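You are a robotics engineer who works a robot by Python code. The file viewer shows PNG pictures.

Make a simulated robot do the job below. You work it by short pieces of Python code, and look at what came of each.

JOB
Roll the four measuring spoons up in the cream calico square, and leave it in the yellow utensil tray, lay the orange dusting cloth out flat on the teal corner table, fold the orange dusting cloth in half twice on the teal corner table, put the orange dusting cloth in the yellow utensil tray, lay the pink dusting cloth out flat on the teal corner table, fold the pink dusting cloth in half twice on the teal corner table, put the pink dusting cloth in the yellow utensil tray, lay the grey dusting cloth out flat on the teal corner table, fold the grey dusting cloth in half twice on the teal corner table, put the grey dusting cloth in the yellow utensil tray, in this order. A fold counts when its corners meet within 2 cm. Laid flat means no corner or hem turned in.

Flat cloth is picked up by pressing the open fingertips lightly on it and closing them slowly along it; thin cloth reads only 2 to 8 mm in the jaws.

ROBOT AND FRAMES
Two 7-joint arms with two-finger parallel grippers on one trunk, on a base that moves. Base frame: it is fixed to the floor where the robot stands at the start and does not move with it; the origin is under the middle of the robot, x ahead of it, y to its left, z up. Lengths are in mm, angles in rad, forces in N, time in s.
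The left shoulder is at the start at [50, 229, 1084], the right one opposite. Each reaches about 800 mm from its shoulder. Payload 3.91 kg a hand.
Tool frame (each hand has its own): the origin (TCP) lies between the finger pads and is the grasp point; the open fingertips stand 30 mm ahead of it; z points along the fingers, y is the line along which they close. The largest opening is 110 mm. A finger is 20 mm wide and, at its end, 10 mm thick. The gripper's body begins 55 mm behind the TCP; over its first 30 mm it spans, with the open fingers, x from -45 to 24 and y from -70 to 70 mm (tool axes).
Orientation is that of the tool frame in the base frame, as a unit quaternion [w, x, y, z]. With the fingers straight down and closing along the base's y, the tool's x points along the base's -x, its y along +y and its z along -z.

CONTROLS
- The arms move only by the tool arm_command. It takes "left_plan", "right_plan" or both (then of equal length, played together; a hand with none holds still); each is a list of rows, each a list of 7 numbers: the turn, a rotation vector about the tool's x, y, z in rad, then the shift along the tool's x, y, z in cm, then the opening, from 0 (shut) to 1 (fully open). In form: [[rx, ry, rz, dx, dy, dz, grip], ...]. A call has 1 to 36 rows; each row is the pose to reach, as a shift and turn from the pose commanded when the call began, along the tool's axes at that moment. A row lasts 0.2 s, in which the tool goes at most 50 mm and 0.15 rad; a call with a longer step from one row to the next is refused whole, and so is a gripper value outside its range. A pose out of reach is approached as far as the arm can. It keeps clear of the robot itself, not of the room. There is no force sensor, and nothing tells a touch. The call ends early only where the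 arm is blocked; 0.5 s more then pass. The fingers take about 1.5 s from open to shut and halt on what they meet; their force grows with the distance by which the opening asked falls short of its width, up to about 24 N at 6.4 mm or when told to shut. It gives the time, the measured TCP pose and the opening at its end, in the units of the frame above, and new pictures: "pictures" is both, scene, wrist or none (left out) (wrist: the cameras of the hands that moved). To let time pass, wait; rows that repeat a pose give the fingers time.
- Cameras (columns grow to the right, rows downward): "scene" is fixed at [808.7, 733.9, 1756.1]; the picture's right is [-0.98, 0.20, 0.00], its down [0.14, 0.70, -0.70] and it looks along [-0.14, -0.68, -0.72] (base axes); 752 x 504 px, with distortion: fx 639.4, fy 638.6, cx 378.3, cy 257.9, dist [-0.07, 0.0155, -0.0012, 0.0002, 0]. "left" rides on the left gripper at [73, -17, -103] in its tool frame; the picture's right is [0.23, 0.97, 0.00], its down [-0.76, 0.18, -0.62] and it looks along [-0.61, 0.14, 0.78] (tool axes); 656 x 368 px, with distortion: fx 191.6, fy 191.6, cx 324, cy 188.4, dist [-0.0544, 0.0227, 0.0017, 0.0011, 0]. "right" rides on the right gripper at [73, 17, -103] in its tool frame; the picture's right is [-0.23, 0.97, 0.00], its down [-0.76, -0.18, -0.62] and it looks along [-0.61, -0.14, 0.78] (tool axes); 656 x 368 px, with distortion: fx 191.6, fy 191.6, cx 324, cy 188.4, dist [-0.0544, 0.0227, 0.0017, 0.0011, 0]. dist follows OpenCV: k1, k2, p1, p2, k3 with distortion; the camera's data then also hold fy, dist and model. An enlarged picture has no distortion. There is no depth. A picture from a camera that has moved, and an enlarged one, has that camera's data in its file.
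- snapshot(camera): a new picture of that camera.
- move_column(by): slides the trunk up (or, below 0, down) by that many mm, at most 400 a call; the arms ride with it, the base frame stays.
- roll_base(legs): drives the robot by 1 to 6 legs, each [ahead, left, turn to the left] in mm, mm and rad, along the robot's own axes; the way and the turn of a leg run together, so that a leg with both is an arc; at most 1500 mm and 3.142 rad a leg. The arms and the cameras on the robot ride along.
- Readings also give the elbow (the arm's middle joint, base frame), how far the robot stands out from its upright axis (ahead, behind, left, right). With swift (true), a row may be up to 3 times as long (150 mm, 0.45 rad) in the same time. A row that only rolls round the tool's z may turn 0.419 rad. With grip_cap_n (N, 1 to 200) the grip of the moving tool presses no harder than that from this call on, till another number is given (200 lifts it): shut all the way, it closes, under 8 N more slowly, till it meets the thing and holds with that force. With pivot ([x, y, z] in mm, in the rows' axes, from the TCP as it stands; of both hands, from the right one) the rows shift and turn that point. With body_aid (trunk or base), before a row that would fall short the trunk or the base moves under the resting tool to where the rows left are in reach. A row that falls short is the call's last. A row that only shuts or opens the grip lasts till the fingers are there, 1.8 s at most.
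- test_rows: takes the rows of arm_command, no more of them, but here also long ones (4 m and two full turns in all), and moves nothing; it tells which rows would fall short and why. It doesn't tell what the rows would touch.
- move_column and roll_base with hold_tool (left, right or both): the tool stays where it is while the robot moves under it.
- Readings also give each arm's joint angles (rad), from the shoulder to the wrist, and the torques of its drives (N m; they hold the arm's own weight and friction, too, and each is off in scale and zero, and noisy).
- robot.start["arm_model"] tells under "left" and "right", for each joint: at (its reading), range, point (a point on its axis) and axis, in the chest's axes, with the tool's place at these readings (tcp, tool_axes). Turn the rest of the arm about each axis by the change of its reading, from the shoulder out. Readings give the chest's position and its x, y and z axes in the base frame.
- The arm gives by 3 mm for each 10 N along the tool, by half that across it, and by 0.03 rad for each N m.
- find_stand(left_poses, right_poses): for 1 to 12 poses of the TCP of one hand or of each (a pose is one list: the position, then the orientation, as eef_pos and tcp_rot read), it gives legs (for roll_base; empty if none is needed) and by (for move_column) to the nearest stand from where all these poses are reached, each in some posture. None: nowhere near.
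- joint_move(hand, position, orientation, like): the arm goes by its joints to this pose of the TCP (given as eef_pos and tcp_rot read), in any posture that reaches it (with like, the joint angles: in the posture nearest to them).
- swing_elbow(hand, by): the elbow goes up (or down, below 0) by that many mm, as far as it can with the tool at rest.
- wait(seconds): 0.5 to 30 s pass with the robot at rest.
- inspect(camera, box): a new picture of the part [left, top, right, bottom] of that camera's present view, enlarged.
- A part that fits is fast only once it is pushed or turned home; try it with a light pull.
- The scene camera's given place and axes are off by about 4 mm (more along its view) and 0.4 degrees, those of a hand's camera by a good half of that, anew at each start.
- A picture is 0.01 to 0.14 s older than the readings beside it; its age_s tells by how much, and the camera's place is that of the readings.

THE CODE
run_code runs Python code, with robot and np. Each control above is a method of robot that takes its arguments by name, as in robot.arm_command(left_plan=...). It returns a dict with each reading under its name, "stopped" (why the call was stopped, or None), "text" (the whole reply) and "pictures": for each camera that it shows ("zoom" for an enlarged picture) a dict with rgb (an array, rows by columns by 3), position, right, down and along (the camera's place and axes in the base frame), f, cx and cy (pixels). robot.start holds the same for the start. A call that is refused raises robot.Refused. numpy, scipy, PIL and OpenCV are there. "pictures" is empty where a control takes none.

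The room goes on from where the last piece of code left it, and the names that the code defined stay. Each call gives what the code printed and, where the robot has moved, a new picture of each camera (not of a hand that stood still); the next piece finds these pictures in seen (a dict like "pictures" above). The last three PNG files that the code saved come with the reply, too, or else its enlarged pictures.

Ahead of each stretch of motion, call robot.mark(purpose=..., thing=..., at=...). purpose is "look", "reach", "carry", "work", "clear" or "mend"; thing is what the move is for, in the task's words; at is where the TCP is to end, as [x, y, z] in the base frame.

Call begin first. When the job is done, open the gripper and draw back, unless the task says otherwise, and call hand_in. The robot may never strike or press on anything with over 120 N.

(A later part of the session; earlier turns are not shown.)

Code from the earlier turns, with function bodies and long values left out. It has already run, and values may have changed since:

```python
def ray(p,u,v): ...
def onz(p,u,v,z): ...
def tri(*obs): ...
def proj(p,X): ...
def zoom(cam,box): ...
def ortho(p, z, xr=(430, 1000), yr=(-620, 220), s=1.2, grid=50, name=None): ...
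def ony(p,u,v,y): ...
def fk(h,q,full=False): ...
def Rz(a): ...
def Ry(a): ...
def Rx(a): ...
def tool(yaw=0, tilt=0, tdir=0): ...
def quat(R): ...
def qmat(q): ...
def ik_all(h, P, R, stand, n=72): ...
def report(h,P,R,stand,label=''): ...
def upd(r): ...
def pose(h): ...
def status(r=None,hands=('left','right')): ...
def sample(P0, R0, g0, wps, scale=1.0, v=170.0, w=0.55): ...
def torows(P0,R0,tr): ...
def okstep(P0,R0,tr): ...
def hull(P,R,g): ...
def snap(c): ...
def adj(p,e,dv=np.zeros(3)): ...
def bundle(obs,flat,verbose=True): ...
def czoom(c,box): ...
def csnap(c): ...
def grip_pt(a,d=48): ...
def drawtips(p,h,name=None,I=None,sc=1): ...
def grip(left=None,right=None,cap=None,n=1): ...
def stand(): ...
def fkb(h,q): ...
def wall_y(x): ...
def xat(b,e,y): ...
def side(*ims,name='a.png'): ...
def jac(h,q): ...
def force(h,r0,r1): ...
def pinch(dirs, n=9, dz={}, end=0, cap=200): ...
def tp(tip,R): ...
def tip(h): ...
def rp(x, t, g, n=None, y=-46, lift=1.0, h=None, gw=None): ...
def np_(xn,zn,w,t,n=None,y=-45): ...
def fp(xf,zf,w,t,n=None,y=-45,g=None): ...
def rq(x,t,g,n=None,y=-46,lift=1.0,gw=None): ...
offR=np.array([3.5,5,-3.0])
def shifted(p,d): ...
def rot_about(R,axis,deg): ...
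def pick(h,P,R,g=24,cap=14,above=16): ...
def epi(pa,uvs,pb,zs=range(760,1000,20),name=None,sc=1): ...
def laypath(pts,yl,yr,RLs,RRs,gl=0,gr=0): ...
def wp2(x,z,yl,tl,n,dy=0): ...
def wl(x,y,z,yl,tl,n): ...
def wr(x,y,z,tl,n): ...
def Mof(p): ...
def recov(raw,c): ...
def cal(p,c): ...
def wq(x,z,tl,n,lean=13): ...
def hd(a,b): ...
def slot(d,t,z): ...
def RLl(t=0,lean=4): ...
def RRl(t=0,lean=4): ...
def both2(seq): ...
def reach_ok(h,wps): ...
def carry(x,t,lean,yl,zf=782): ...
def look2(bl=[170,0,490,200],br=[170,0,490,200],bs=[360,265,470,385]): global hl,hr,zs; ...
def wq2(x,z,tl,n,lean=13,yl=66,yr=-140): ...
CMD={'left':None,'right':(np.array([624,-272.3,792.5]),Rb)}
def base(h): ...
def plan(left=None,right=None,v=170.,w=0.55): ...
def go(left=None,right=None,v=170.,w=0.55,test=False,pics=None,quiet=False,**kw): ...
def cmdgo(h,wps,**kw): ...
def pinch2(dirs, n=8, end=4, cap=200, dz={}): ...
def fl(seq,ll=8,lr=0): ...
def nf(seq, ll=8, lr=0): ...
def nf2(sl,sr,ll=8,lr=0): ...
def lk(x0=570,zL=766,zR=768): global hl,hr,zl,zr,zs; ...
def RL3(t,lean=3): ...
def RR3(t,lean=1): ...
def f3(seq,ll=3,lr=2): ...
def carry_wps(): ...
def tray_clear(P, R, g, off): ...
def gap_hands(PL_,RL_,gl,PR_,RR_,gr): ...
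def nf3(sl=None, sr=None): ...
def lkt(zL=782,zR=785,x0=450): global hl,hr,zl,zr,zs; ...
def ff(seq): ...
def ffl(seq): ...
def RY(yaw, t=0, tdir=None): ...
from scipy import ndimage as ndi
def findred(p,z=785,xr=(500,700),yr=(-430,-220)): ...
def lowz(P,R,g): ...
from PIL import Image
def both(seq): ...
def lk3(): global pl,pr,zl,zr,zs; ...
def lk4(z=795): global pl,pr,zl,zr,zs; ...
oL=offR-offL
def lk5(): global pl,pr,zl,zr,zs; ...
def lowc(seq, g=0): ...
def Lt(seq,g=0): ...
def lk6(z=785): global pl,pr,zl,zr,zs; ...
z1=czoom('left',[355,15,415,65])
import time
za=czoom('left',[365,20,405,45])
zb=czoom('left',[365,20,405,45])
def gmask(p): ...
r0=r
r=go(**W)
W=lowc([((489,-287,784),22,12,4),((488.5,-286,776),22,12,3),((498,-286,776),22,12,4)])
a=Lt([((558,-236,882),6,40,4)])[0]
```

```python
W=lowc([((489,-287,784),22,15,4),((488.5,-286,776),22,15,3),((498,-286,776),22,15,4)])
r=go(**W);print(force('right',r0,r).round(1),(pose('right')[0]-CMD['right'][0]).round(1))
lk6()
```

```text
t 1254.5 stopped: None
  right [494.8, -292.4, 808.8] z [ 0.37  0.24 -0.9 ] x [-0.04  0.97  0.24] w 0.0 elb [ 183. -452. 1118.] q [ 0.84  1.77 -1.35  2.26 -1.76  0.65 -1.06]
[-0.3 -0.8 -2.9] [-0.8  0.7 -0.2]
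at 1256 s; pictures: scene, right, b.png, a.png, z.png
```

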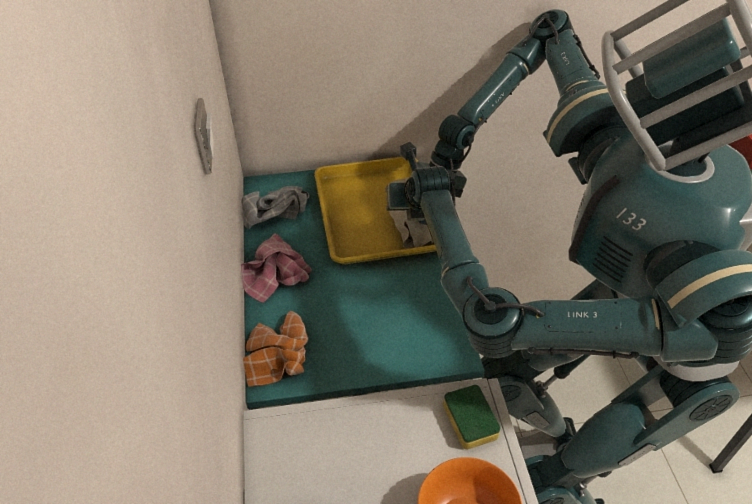

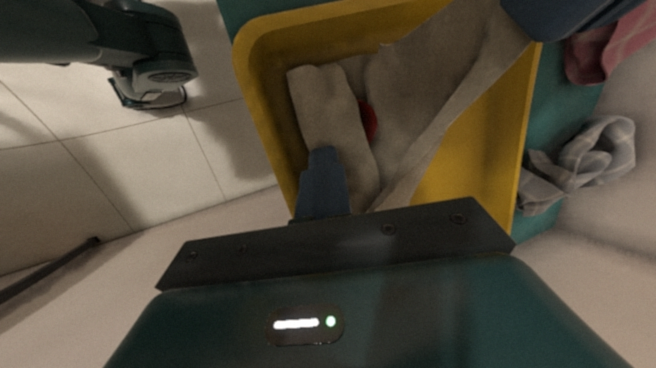

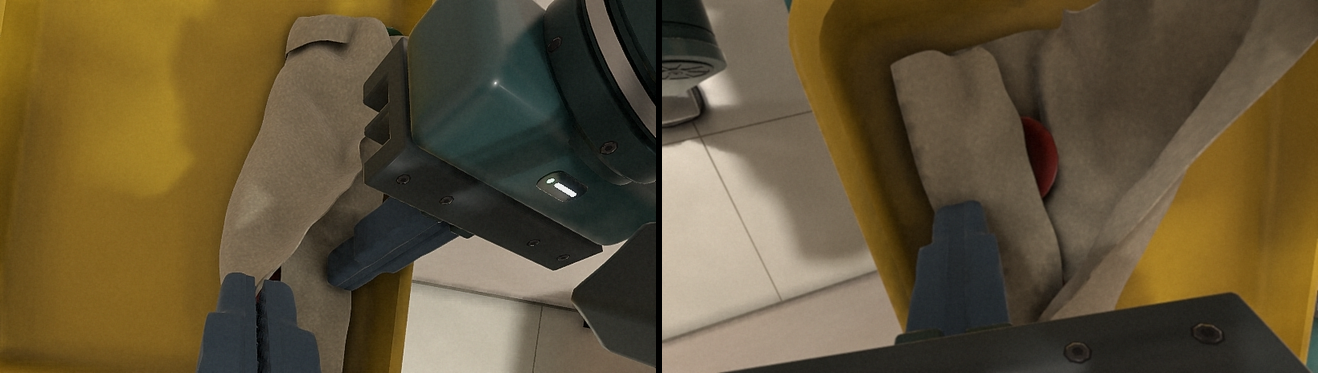

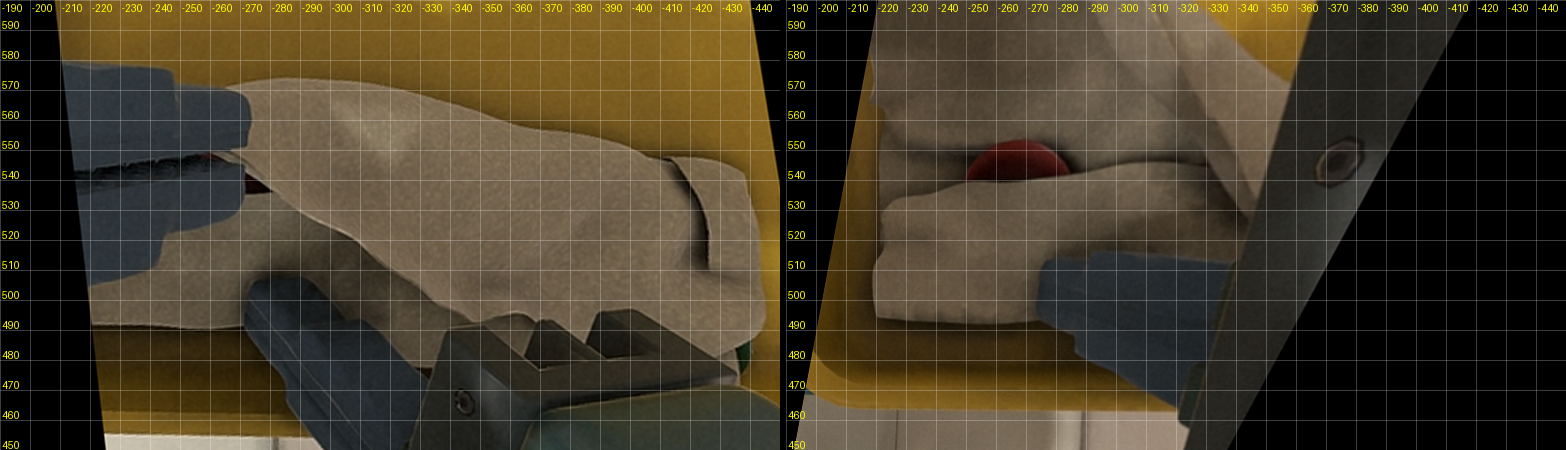

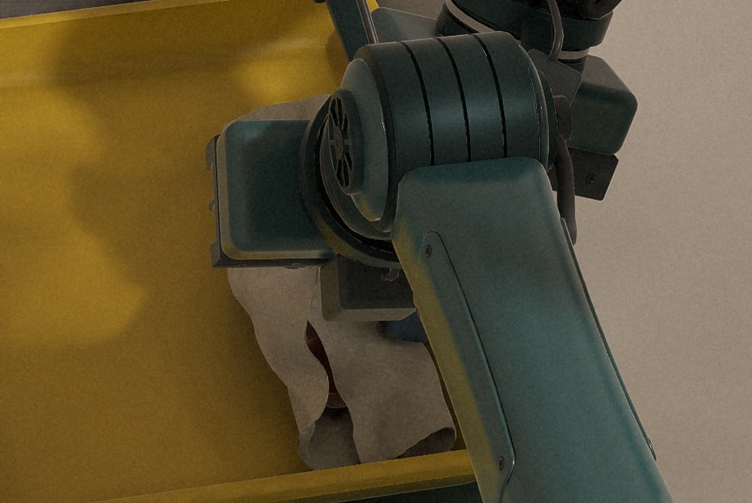

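```python
W=lowc([((505,-286,779),22,15,4),((512,-286,783),22,15,4)])
r=go(**W);print(force('right',r0,r).round(1),(pose('right')[0]-CMD['right'][0]).round(1))
lk6()
```

```text
t 1261.5 stopped: None
  right [509.5, -291.9, 815.6] z [ 0.37  0.24 -0.9 ] x [-0.04  0.97  0.24] w 0.0 elb [ 191. -453. 1111.] q [ 0.86  1.74 -1.31  2.24 -1.73  0.7  -1.07]
[-0.1 -1.  -4.1] [-0.1  1.2 -0.4]
at 1263 s; pictures: scene, right, b.png, a.png, z.png
```

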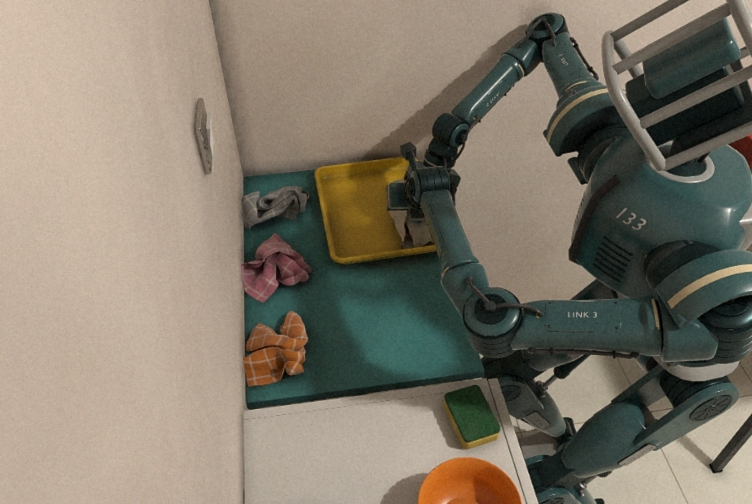

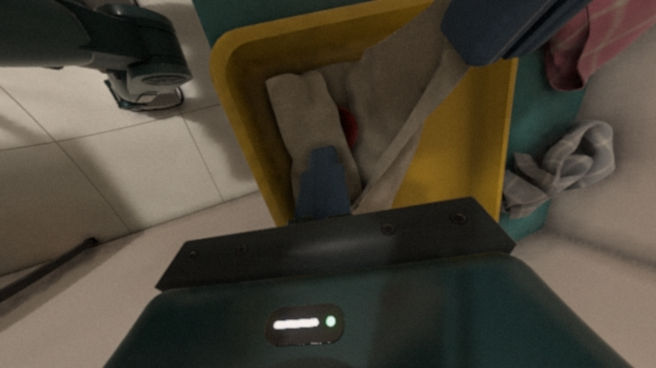

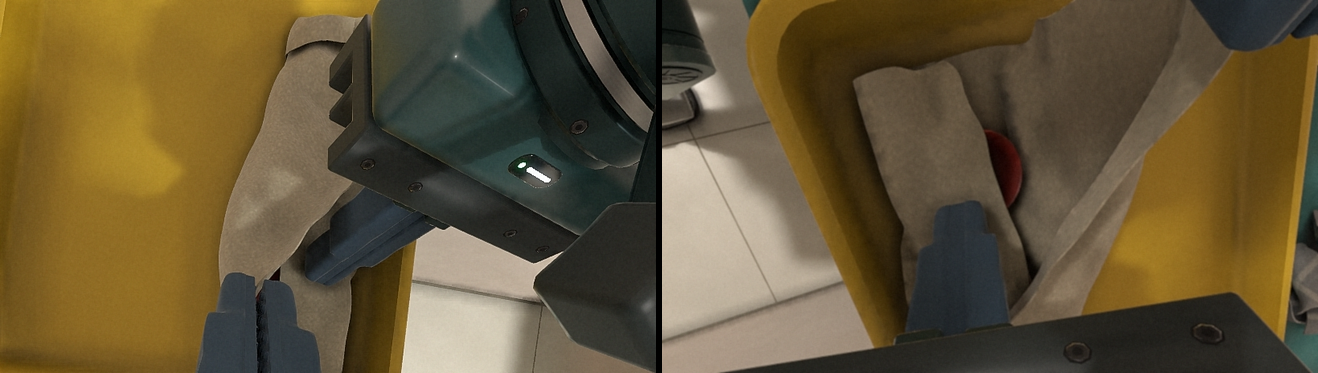

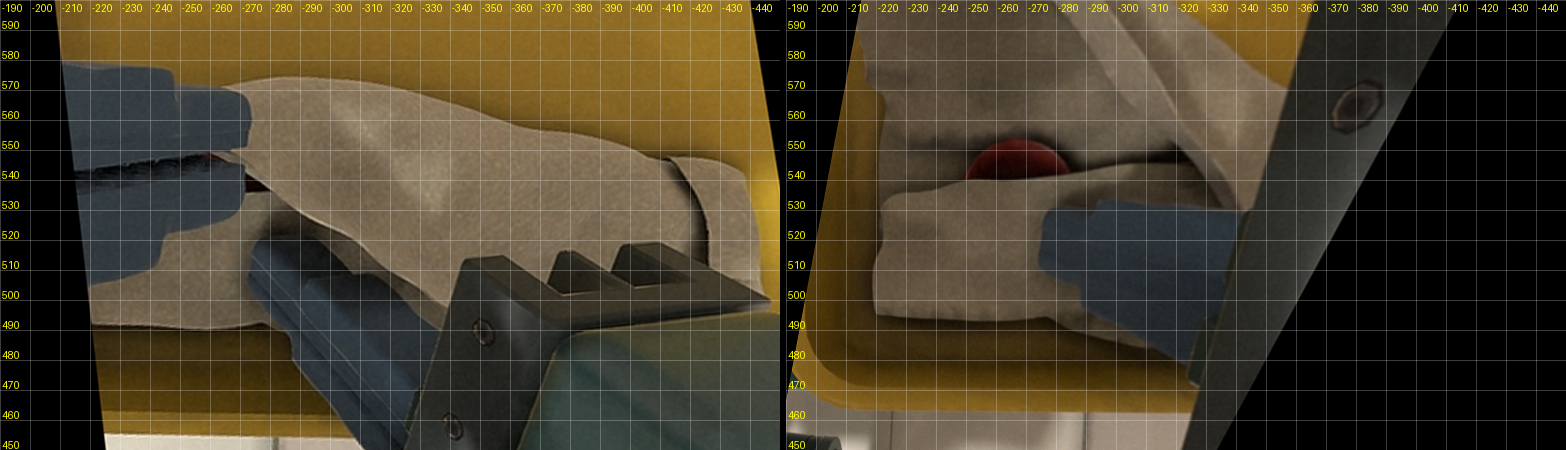

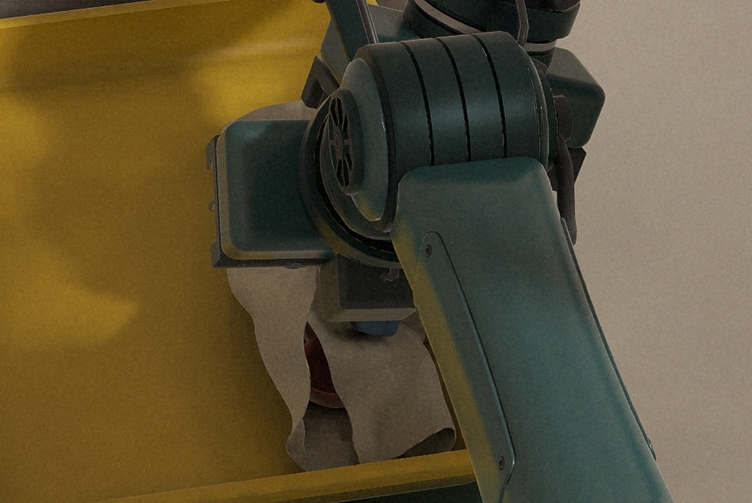

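```python
W=lowc([((505,-300,805),22,15,3),((480,-350,822),22,12,4),((484,-430,825),16,4,5),((488,-466,805),12,0,4)])
W['left']=Lt([((556,-236,882),6,40,3),((548,-235,882),8,40,4),((510,-231,868),20,41,5),((482,-228,838),30,42,4)])
print([gap_hands(a[0]+oL,a[1],0,b[0],b[1],b[2])[0] for a,b in zip(W['left'],W['right'])])
W['left']+=Lt([((468,-227,810),36,42,5)]);W['right']+=lowc([((488,-466,800),12,0,5)])['right']
print(lowz(W['left'][-1][0]+oL,W['left'][-1][1],0))
robot.mark(purpose='work',thing='roll the measuring spoons up in the cream calico square',at=W['left'][-1][0].round().tolist())
if go(**W,test=True):
    r=go(**W)
    pl=csnap('left');pr=csnap('right')
    zl=czoom('left',[250,0,430,200]);zr=czoom('right',[220,30,420,190]);side(zl['rgb'],zr['rgb'],name='b.png')
    zs=czoom('scene',[375,160,460,255]);Image.fromarray(zs['rgb']).save('z.png')
```

```text
[42.3, 87.3, 125.2, 153.7]
798.7090213211198
left rows 21 min tip z 797 body z 794 max x 623 y -254..-90
right rows 21 min tip z 789 body z 834 max x 554 y -514..-227
every row is in reach
t 1267.9 stopped: None
  left [448.8, -215.7, 827.2] z [ 0.39 -0.69 -0.6 ] x [-0.43 -0.72  0.54] w 1.8 elb [508. 183. 982.] q [ 1.22 -0.33 -1.84  1.66 -2.81  1.09  0.51]
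  right [491.4, -464.9, 830.9] z [ 0.21 -0.01 -0.98] x [0.06 1.   0.  ] w 0.0 elb [ 174. -449. 1129.] q [ 0.84  1.82 -1.21  1.86 -1.52  0.98 -1.49]
at 1269 s; pictures: scene, right, left, b.png, z.png
```

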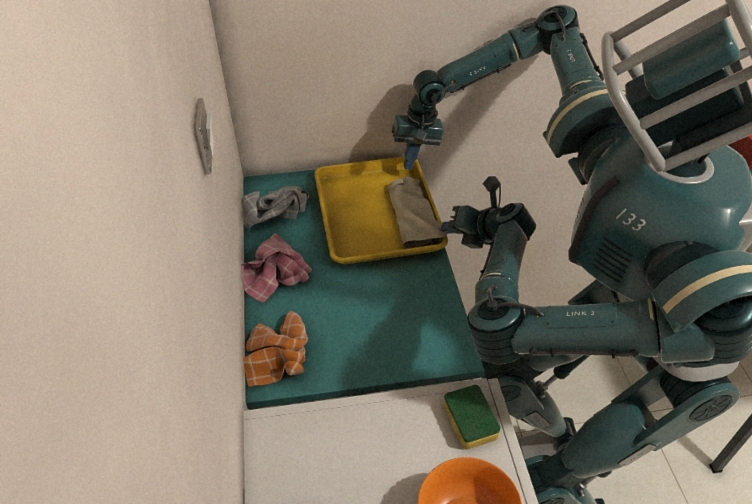

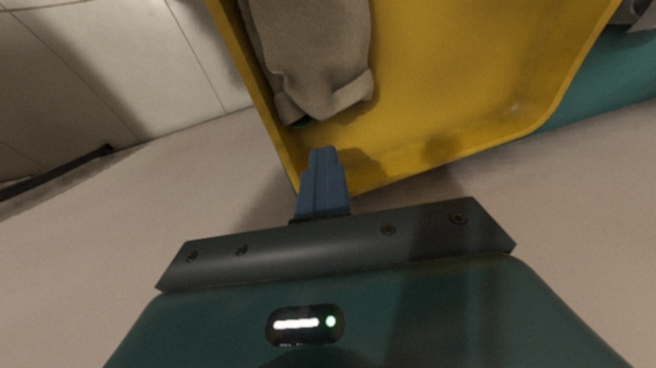

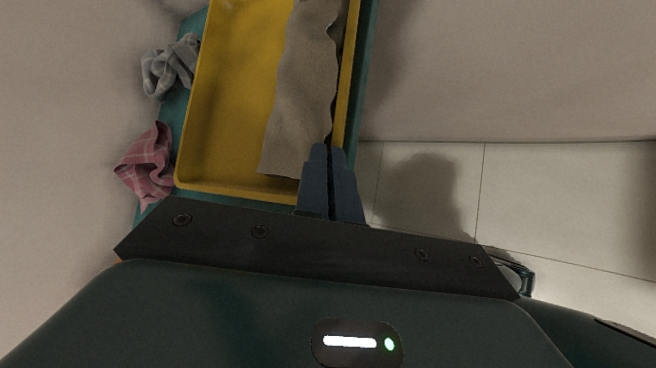

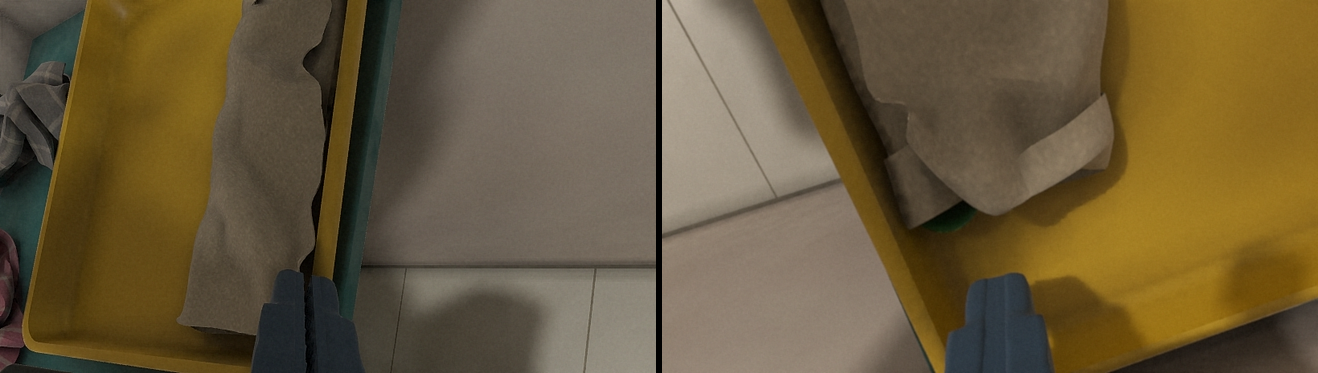

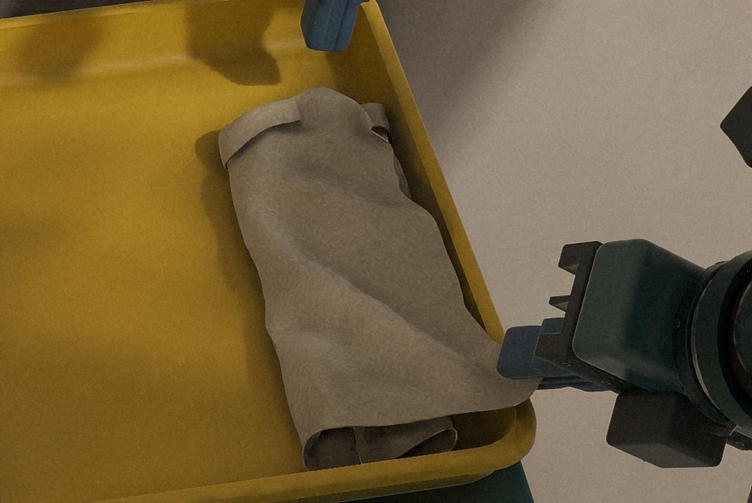

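```python
zg=czoom('right',[275,100,345,150]);Image.fromarray(zg['rgb']).resize((1312,746),Image.LANCZOS).save('r.png')
a=ortho(zg,780,(460,560),(-470,-400),8,grid=5);b=ortho(shifted(zb,oL),780,(460,560),(-470,-400),8,grid=5);side(a,b,name='a.png')
a=ortho(shifted(zl,oL),783,(450,600),(-450,-190),3,grid=10,name='c.png')
```

```text
at 1270 s; pictures: r.png, a.png, c.png
```

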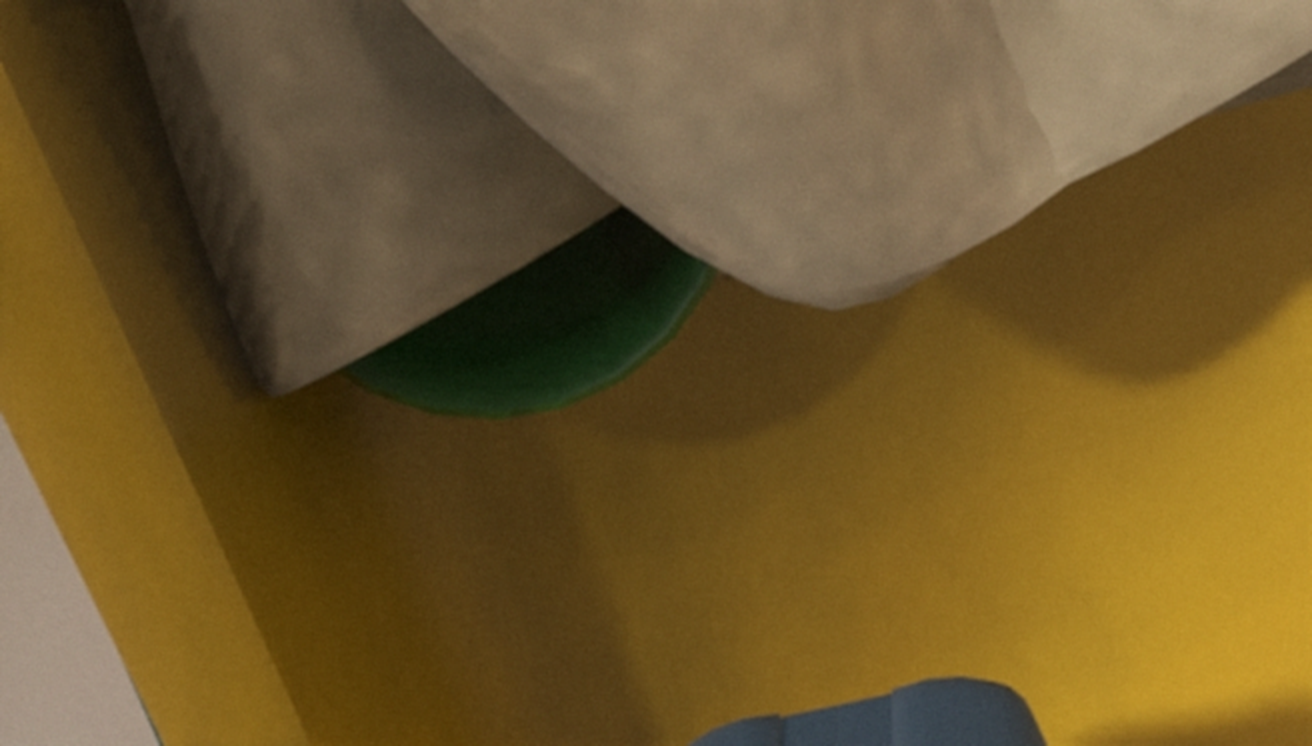

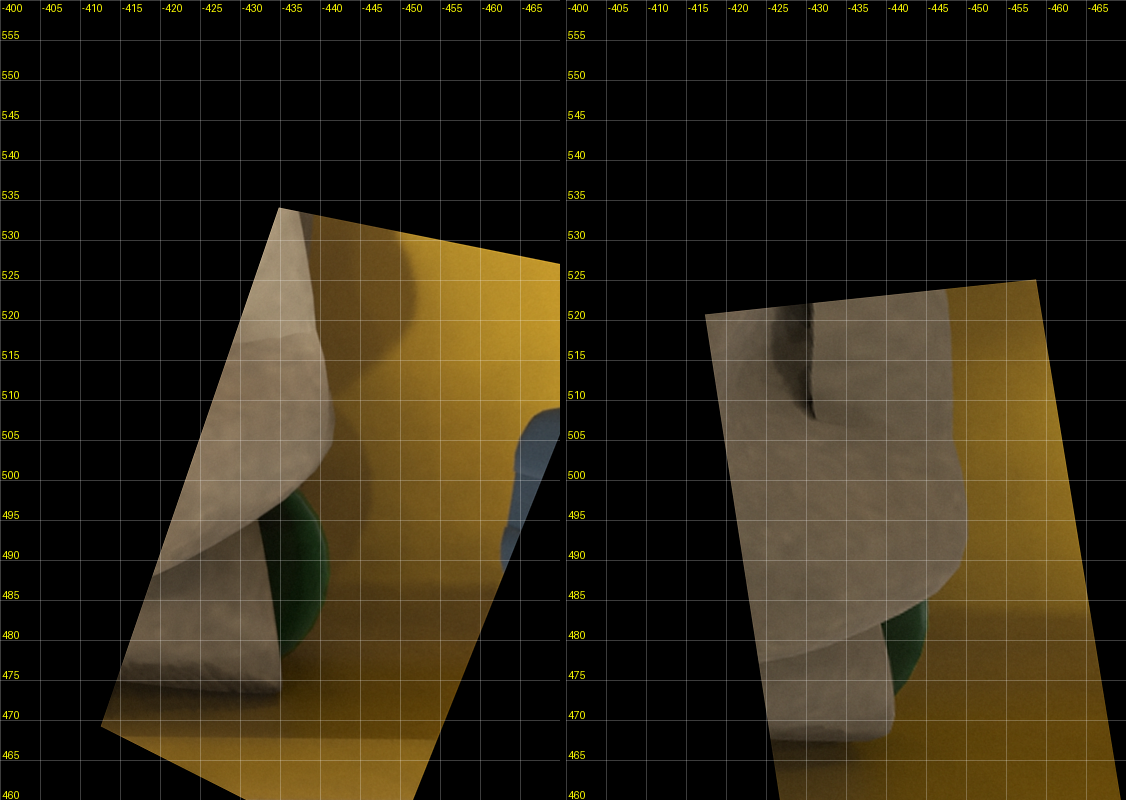

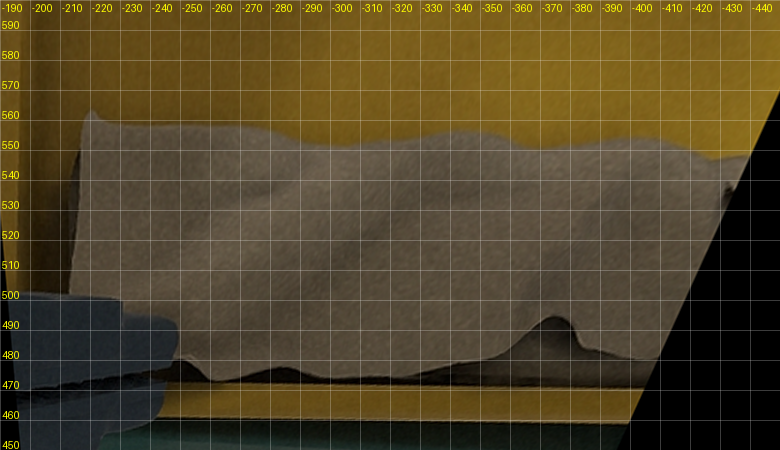

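```python
robot.mark(purpose='mend',thing='green measuring spoon',at=[490,-437,810])
r0=r
W=lowc([((484,-458,779),8,4,4),((484,-451,778.5),8,4,2),((485,-436,778.5),8,4,7)])
print([hull(*w[:3])[1][:,1].min().round() for w in W['right']],[(w[0]-w[1][:,2]*230)[1].round() for w in W['right']])
r=go(**W);print(force('right',r0,r).round(1))
zr=czoom('right',[250,90,390,190]);zs=czoom('scene',[375,160,460,255]);side(zr['rgb'],zs['rgb'],name='b.png')
```

```text
[np.float64(-517.0), np.float64(-510.0), np.float64(-495.0)] [np.float64(-474.0), np.float64(-467.0), np.float64(-452.0)]
t 1272.9 stopped: None
  right [490.8, -437.3, 810.3] z [ 0.14  0.06 -0.99] x [0.05 1.   0.07] w 0.0 elb [ 188. -452. 1118.] q [ 0.81  1.76 -1.21  1.87 -1.5   1.01 -1.45]
[ 0.9 -1.5 -1.4]
at 1273 s; pictures: scene, right, b.png
```

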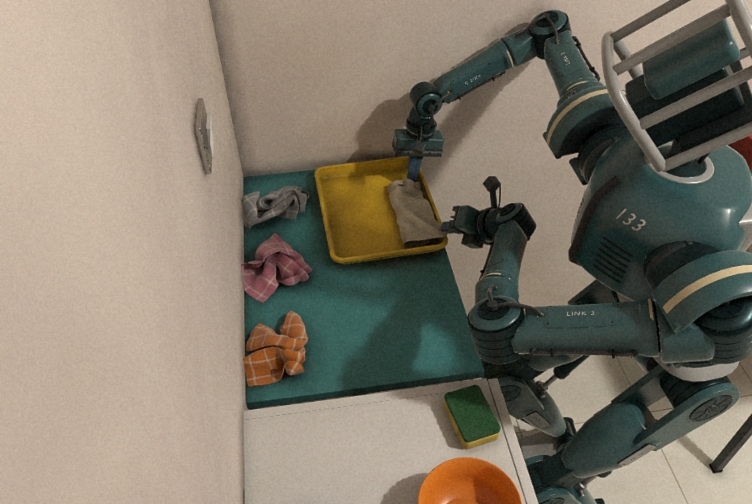

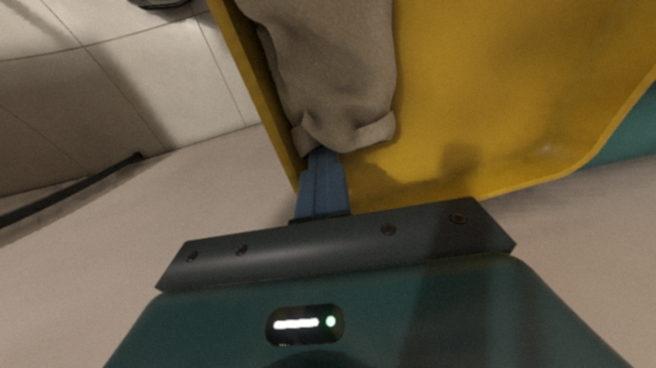

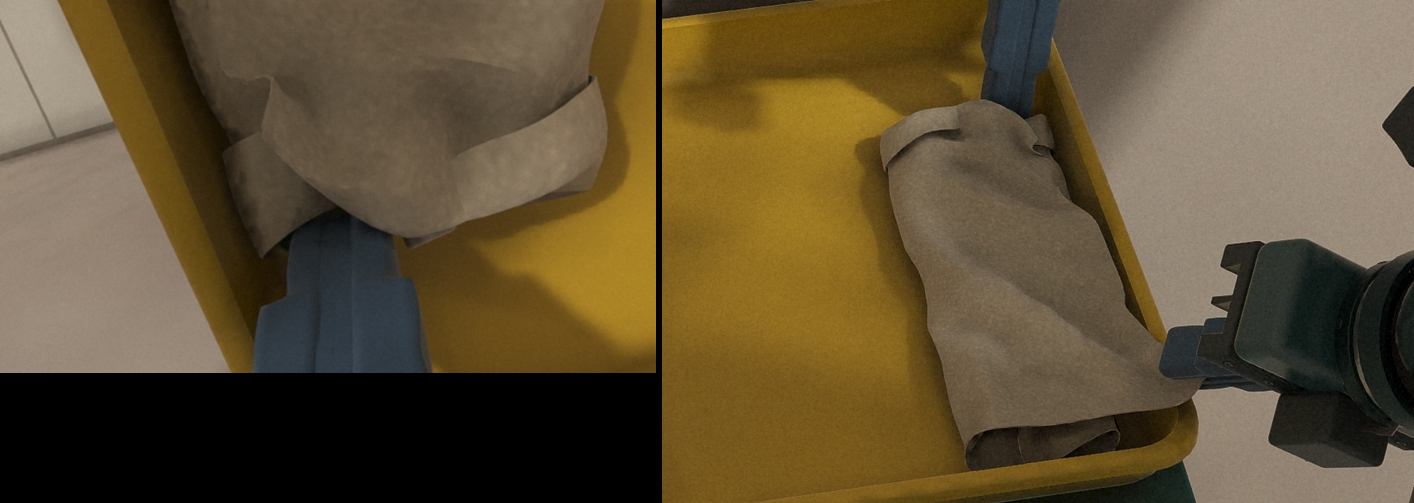

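```python
robot.mark(purpose='clear',thing='rolled cream calico square',at=[520,-462,880])
W=lowc([((486,-452,780),8,4,3),((500,-462,835),8,2,6)])
W['left']=nf3(sl=[(np.array([466,-227,812.])-oL,38,42,14,4),(np.array([450,-212,835.])-oL,38,42,18,5)])['left']
if go(**W,test=True):
    r=go(**W,grip_cap_n=200)
    pl=csnap('left');pr=csnap('right')
    zl=czoom('left',[250,0,430,200]);zr=czoom('right',[230,0,430,170]);side(zl['rgb'],zr['rgb'],name='b.png')
    zs=czoom('scene',[375,165,460,255]);Image.fromarray(zs['rgb']).save('z.png')
```

```text
left rows 9 min tip z 797 body z 794 max x 506 y -245..-76
right rows 9 min tip z 779 body z 852 max x 569 y -515..-354
every row is in reach
t 1275.4 stopped: None
  left [437.7, -201.0, 857.2] z [ 0.41 -0.7  -0.59] x [-0.45 -0.72  0.53] w 17.7 elb [514. 187. 994.] q [ 1.27 -0.31 -1.8   1.78 -2.8   1.19  0.51]
  right [505.2, -461.8, 865.6] z [ 0.14  0.03 -0.99] x [0.05 1.   0.04] w 0.0 elb [ 186. -452. 1120.] q [ 0.86  1.77 -1.08  1.8  -1.46  1.2  -1.51]
at 1276 s; pictures: scene, right, left, b.png, z.png
```

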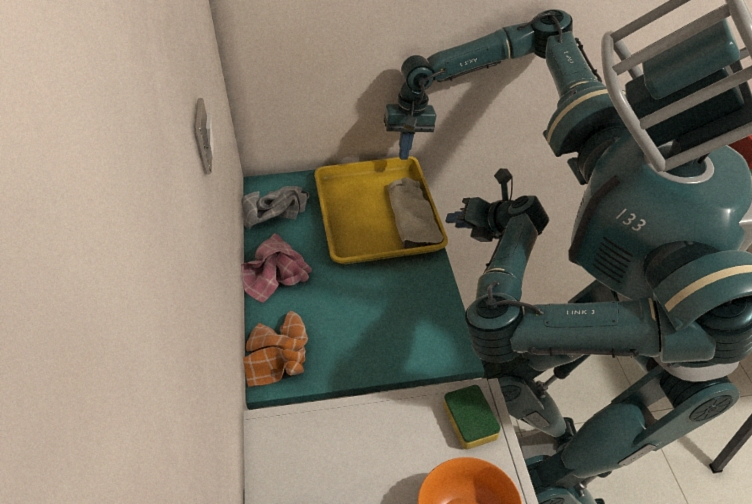

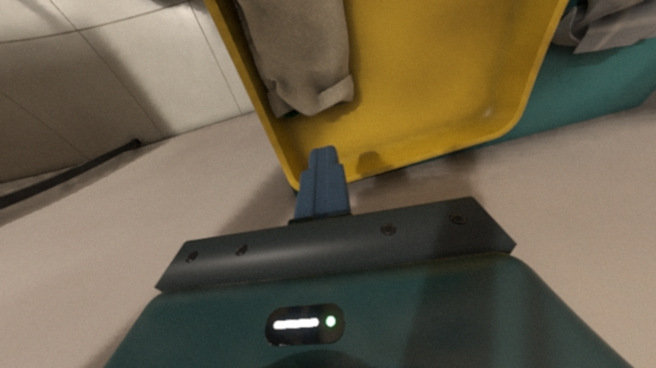

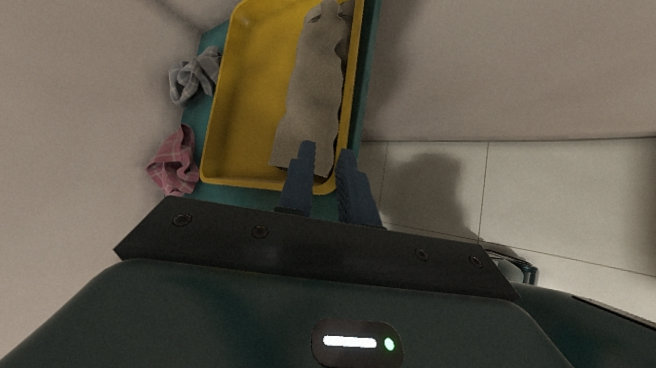

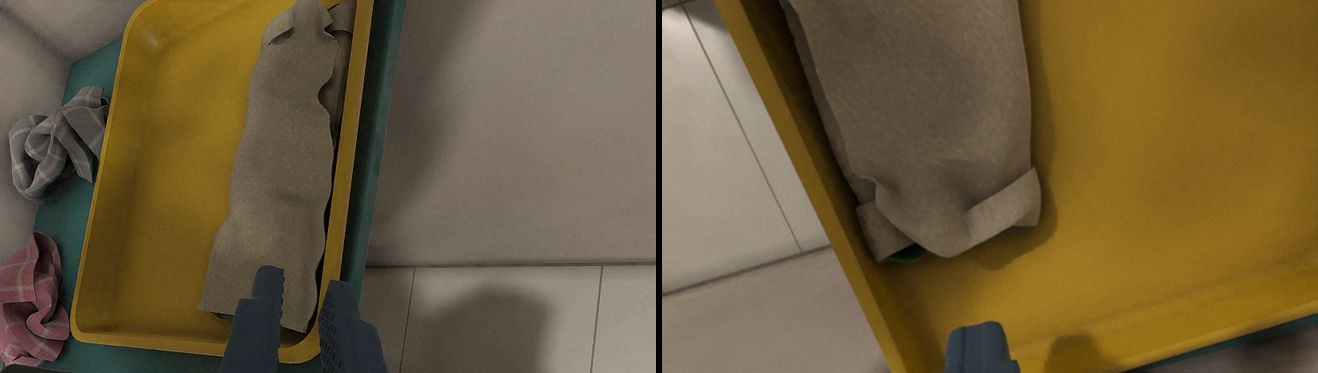

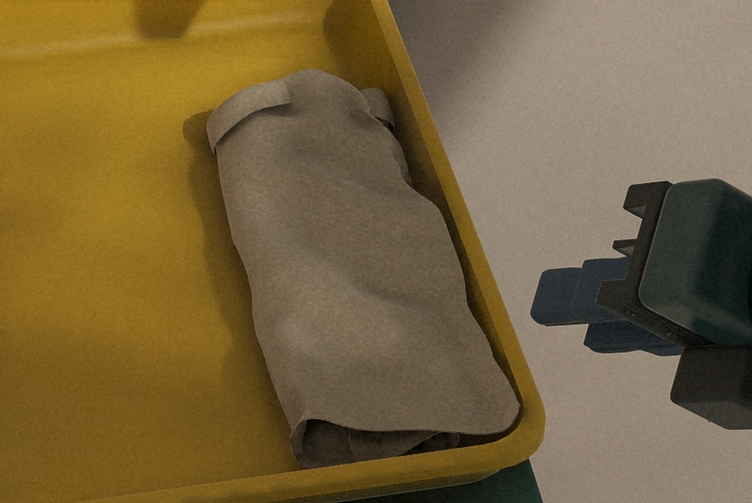

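```python
za=czoom('right',[265,90,335,140]);time.sleep(2.8);zb=czoom('right',[265,90,335,140])
for q in(za,zb):
    m=ndi.binary_opening(gmask(q),iterations=2);v,u=np.nonzero(m)
    Q=np.array([onz(q,a,b,785) for a,b in zip(u[::7],v[::7])]);print(m.sum(),Q[Q[:,1].argmin()].round(1),Q[:,1].max().round(1))
a=ortho(zb,785,(460,560),(-470,-400),6,grid=5);b=ortho(shifted(zl,oL),783,(450,600),(-450,-190),3,grid=10);side(a,b,name='a.png')
zo=czoom('scene',[230,295,330,400]);Image.fromarray(zo['rgb']).resize((1128,754),Image.LANCZOS).save('z.png')
ortho(zo,780,(760,940),(-140,90),4,grid=20,name='c.png')
```

```text
1346 [ 491.6 -433.5  785. ] -429.4
1585 [ 491.7 -433.5  785. ] -428.7
at 1276 s; pictures: a.png, z.png, c.png
```

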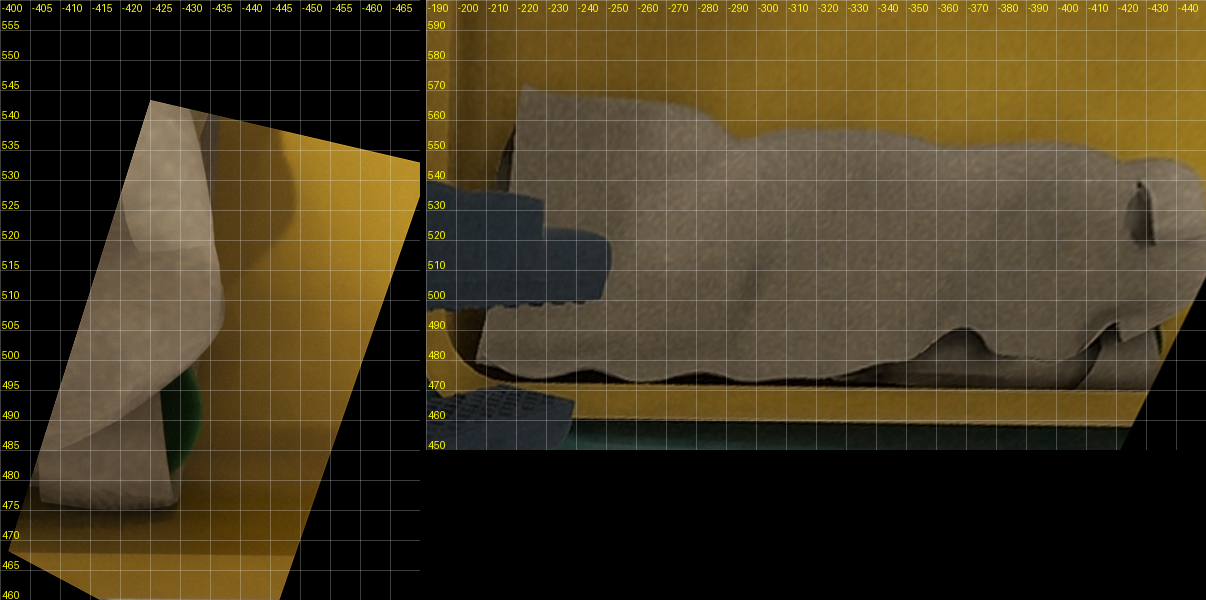

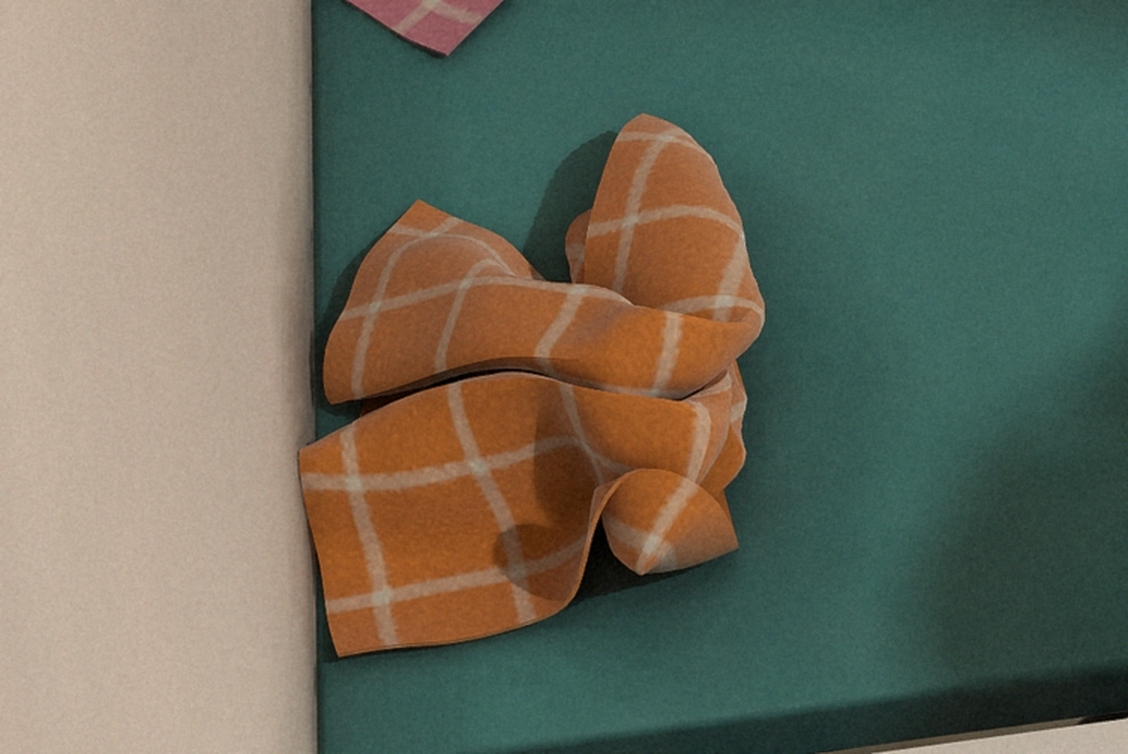

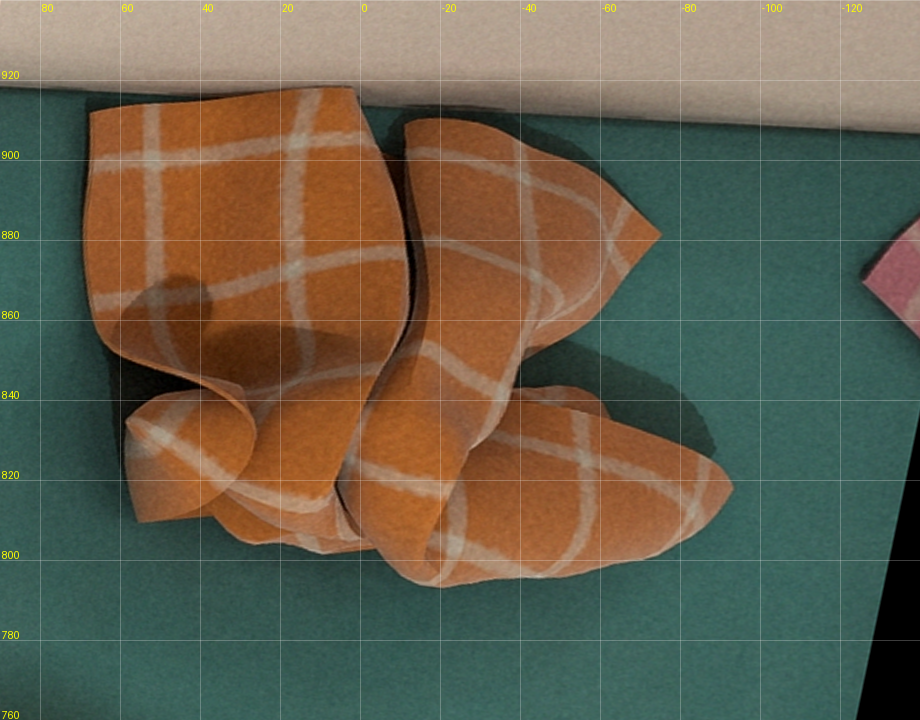

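```python
def Rt(seq): return [(tp(np.array(p,float),RRl(t,l)),RRl(t,l),g,n) for p,t,l,g,n in seq]
def Lf(seq): return [(tp(np.array(p,float),RLl(t,l)),RLl(t,l),g,n) for p,t,l,g,n in seq]   # left's own frame
W=dict(right=Rt([((600,-370,875),10,6,15,6),((790,-135,865),14,14,34,11)]),left=Lf([((540,-70,885),26,34,22,6),((778,75,865),14,22,34,11)]))
tr,n=plan(W['left'],W['right'])
print(min(gap_hands(a[0]+oL,a[1],a[2],b[0],b[1],b[2])[0] for a,b in zip(tr['left'],tr['right'])))
robot.mark(purpose='reach',thing='orange dusting cloth',at=W['right'][-1][0].round().tolist())
if go(**W,test=True):
    r=go(**W)
    pl=csnap('left');pr=csnap('right')
    zl=czoom('left',[170,0,450,170]);zr=czoom('right',[210,0,490,170]);side(zl['rgb'],zr['rgb'],name='b.png')
    zs=czoom('scene',[230,295,330,400]);Image.fromarray(zs['rgb']).save('z.png')
```

```text
113.8
left rows 17 min tip z 827 body z 830 max x 835 y -216..182
right rows 17 min tip z 839 body z 913 max x 837 y -508..-71
every row is in reach
t 1279.8 stopped: None
  left [770.9, 86.2, 890.9] z [ 0.2  -0.39 -0.9 ] x [-0.15 -0.92  0.37] w 34.7 elb [ 543.  393. 1066.] q [ 1.5   0.37 -1.54  1.28 -1.56  1.11 -0.74]
  right [782.5, -141.3, 892.9] z [ 0.25  0.23 -0.94] x [0.   0.97 0.24] w 34.0 elb [ 473. -317. 1010.] q [ 1.24  0.6  -1.05  1.29 -1.86  1.47 -1.  ]
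at 1280 s; pictures: scene, right, left, b.png, z.png
```

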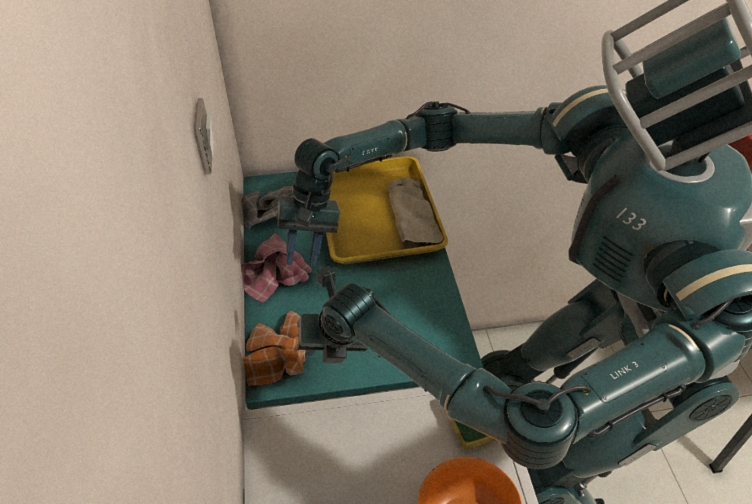

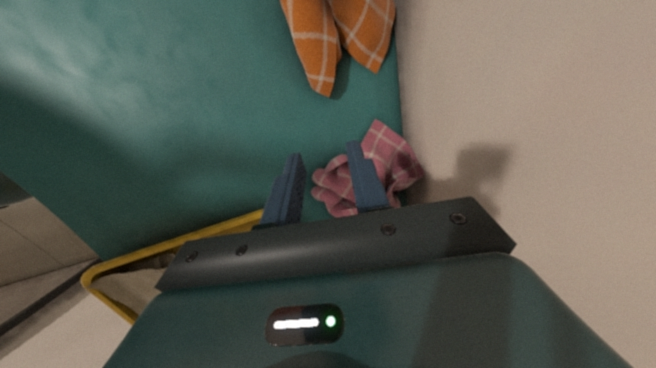

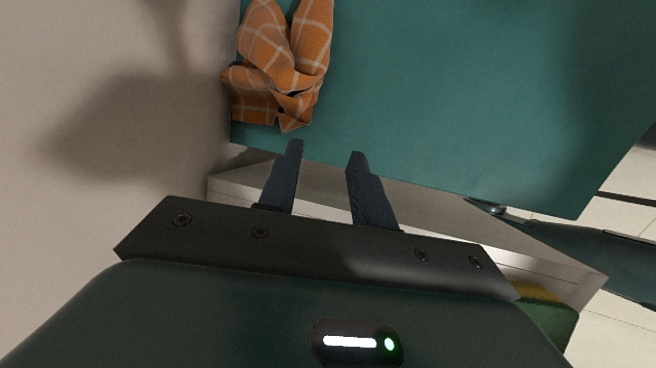

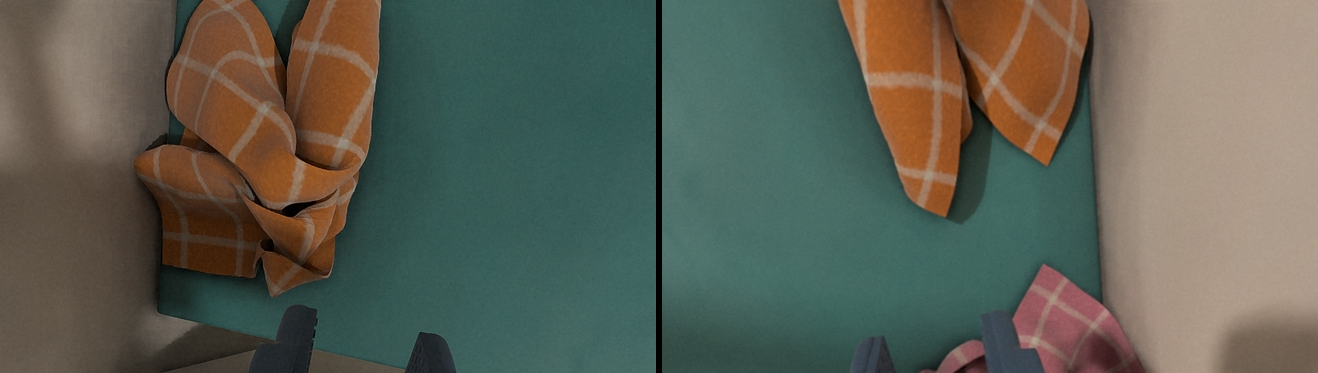

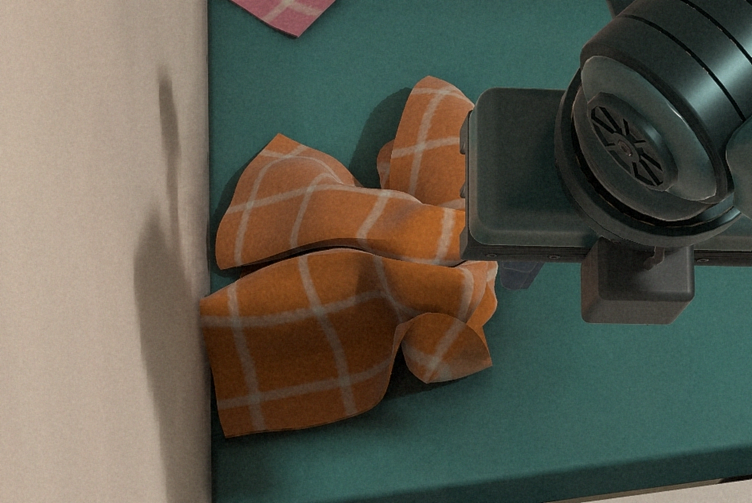

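```python
zl=czoom('left',[255,75,335,140]);Image.fromarray(zl['rgb']).resize((1312,746),Image.LANCZOS).save('l.png')
zs2=czoom('scene',[275,345,320,390]);Image.fromarray(zs2['rgb']).save('z.png')
print(tri((zr,947-662,217),(shifted(zo,offR),643/1.5,114/1.5)))
print(tri((zr,1047-662,165),(shifted(zo,offR),418/1.5,200/1.5)))
```

```text
(array([822.49258015, -90.18724119, 774.69762449]), [1.2, 1.2])
(array([886.75942339, -80.19081637, 765.56524071]), [1.2, 1.2])
at 1280 s; pictures: l.png, z.png
```

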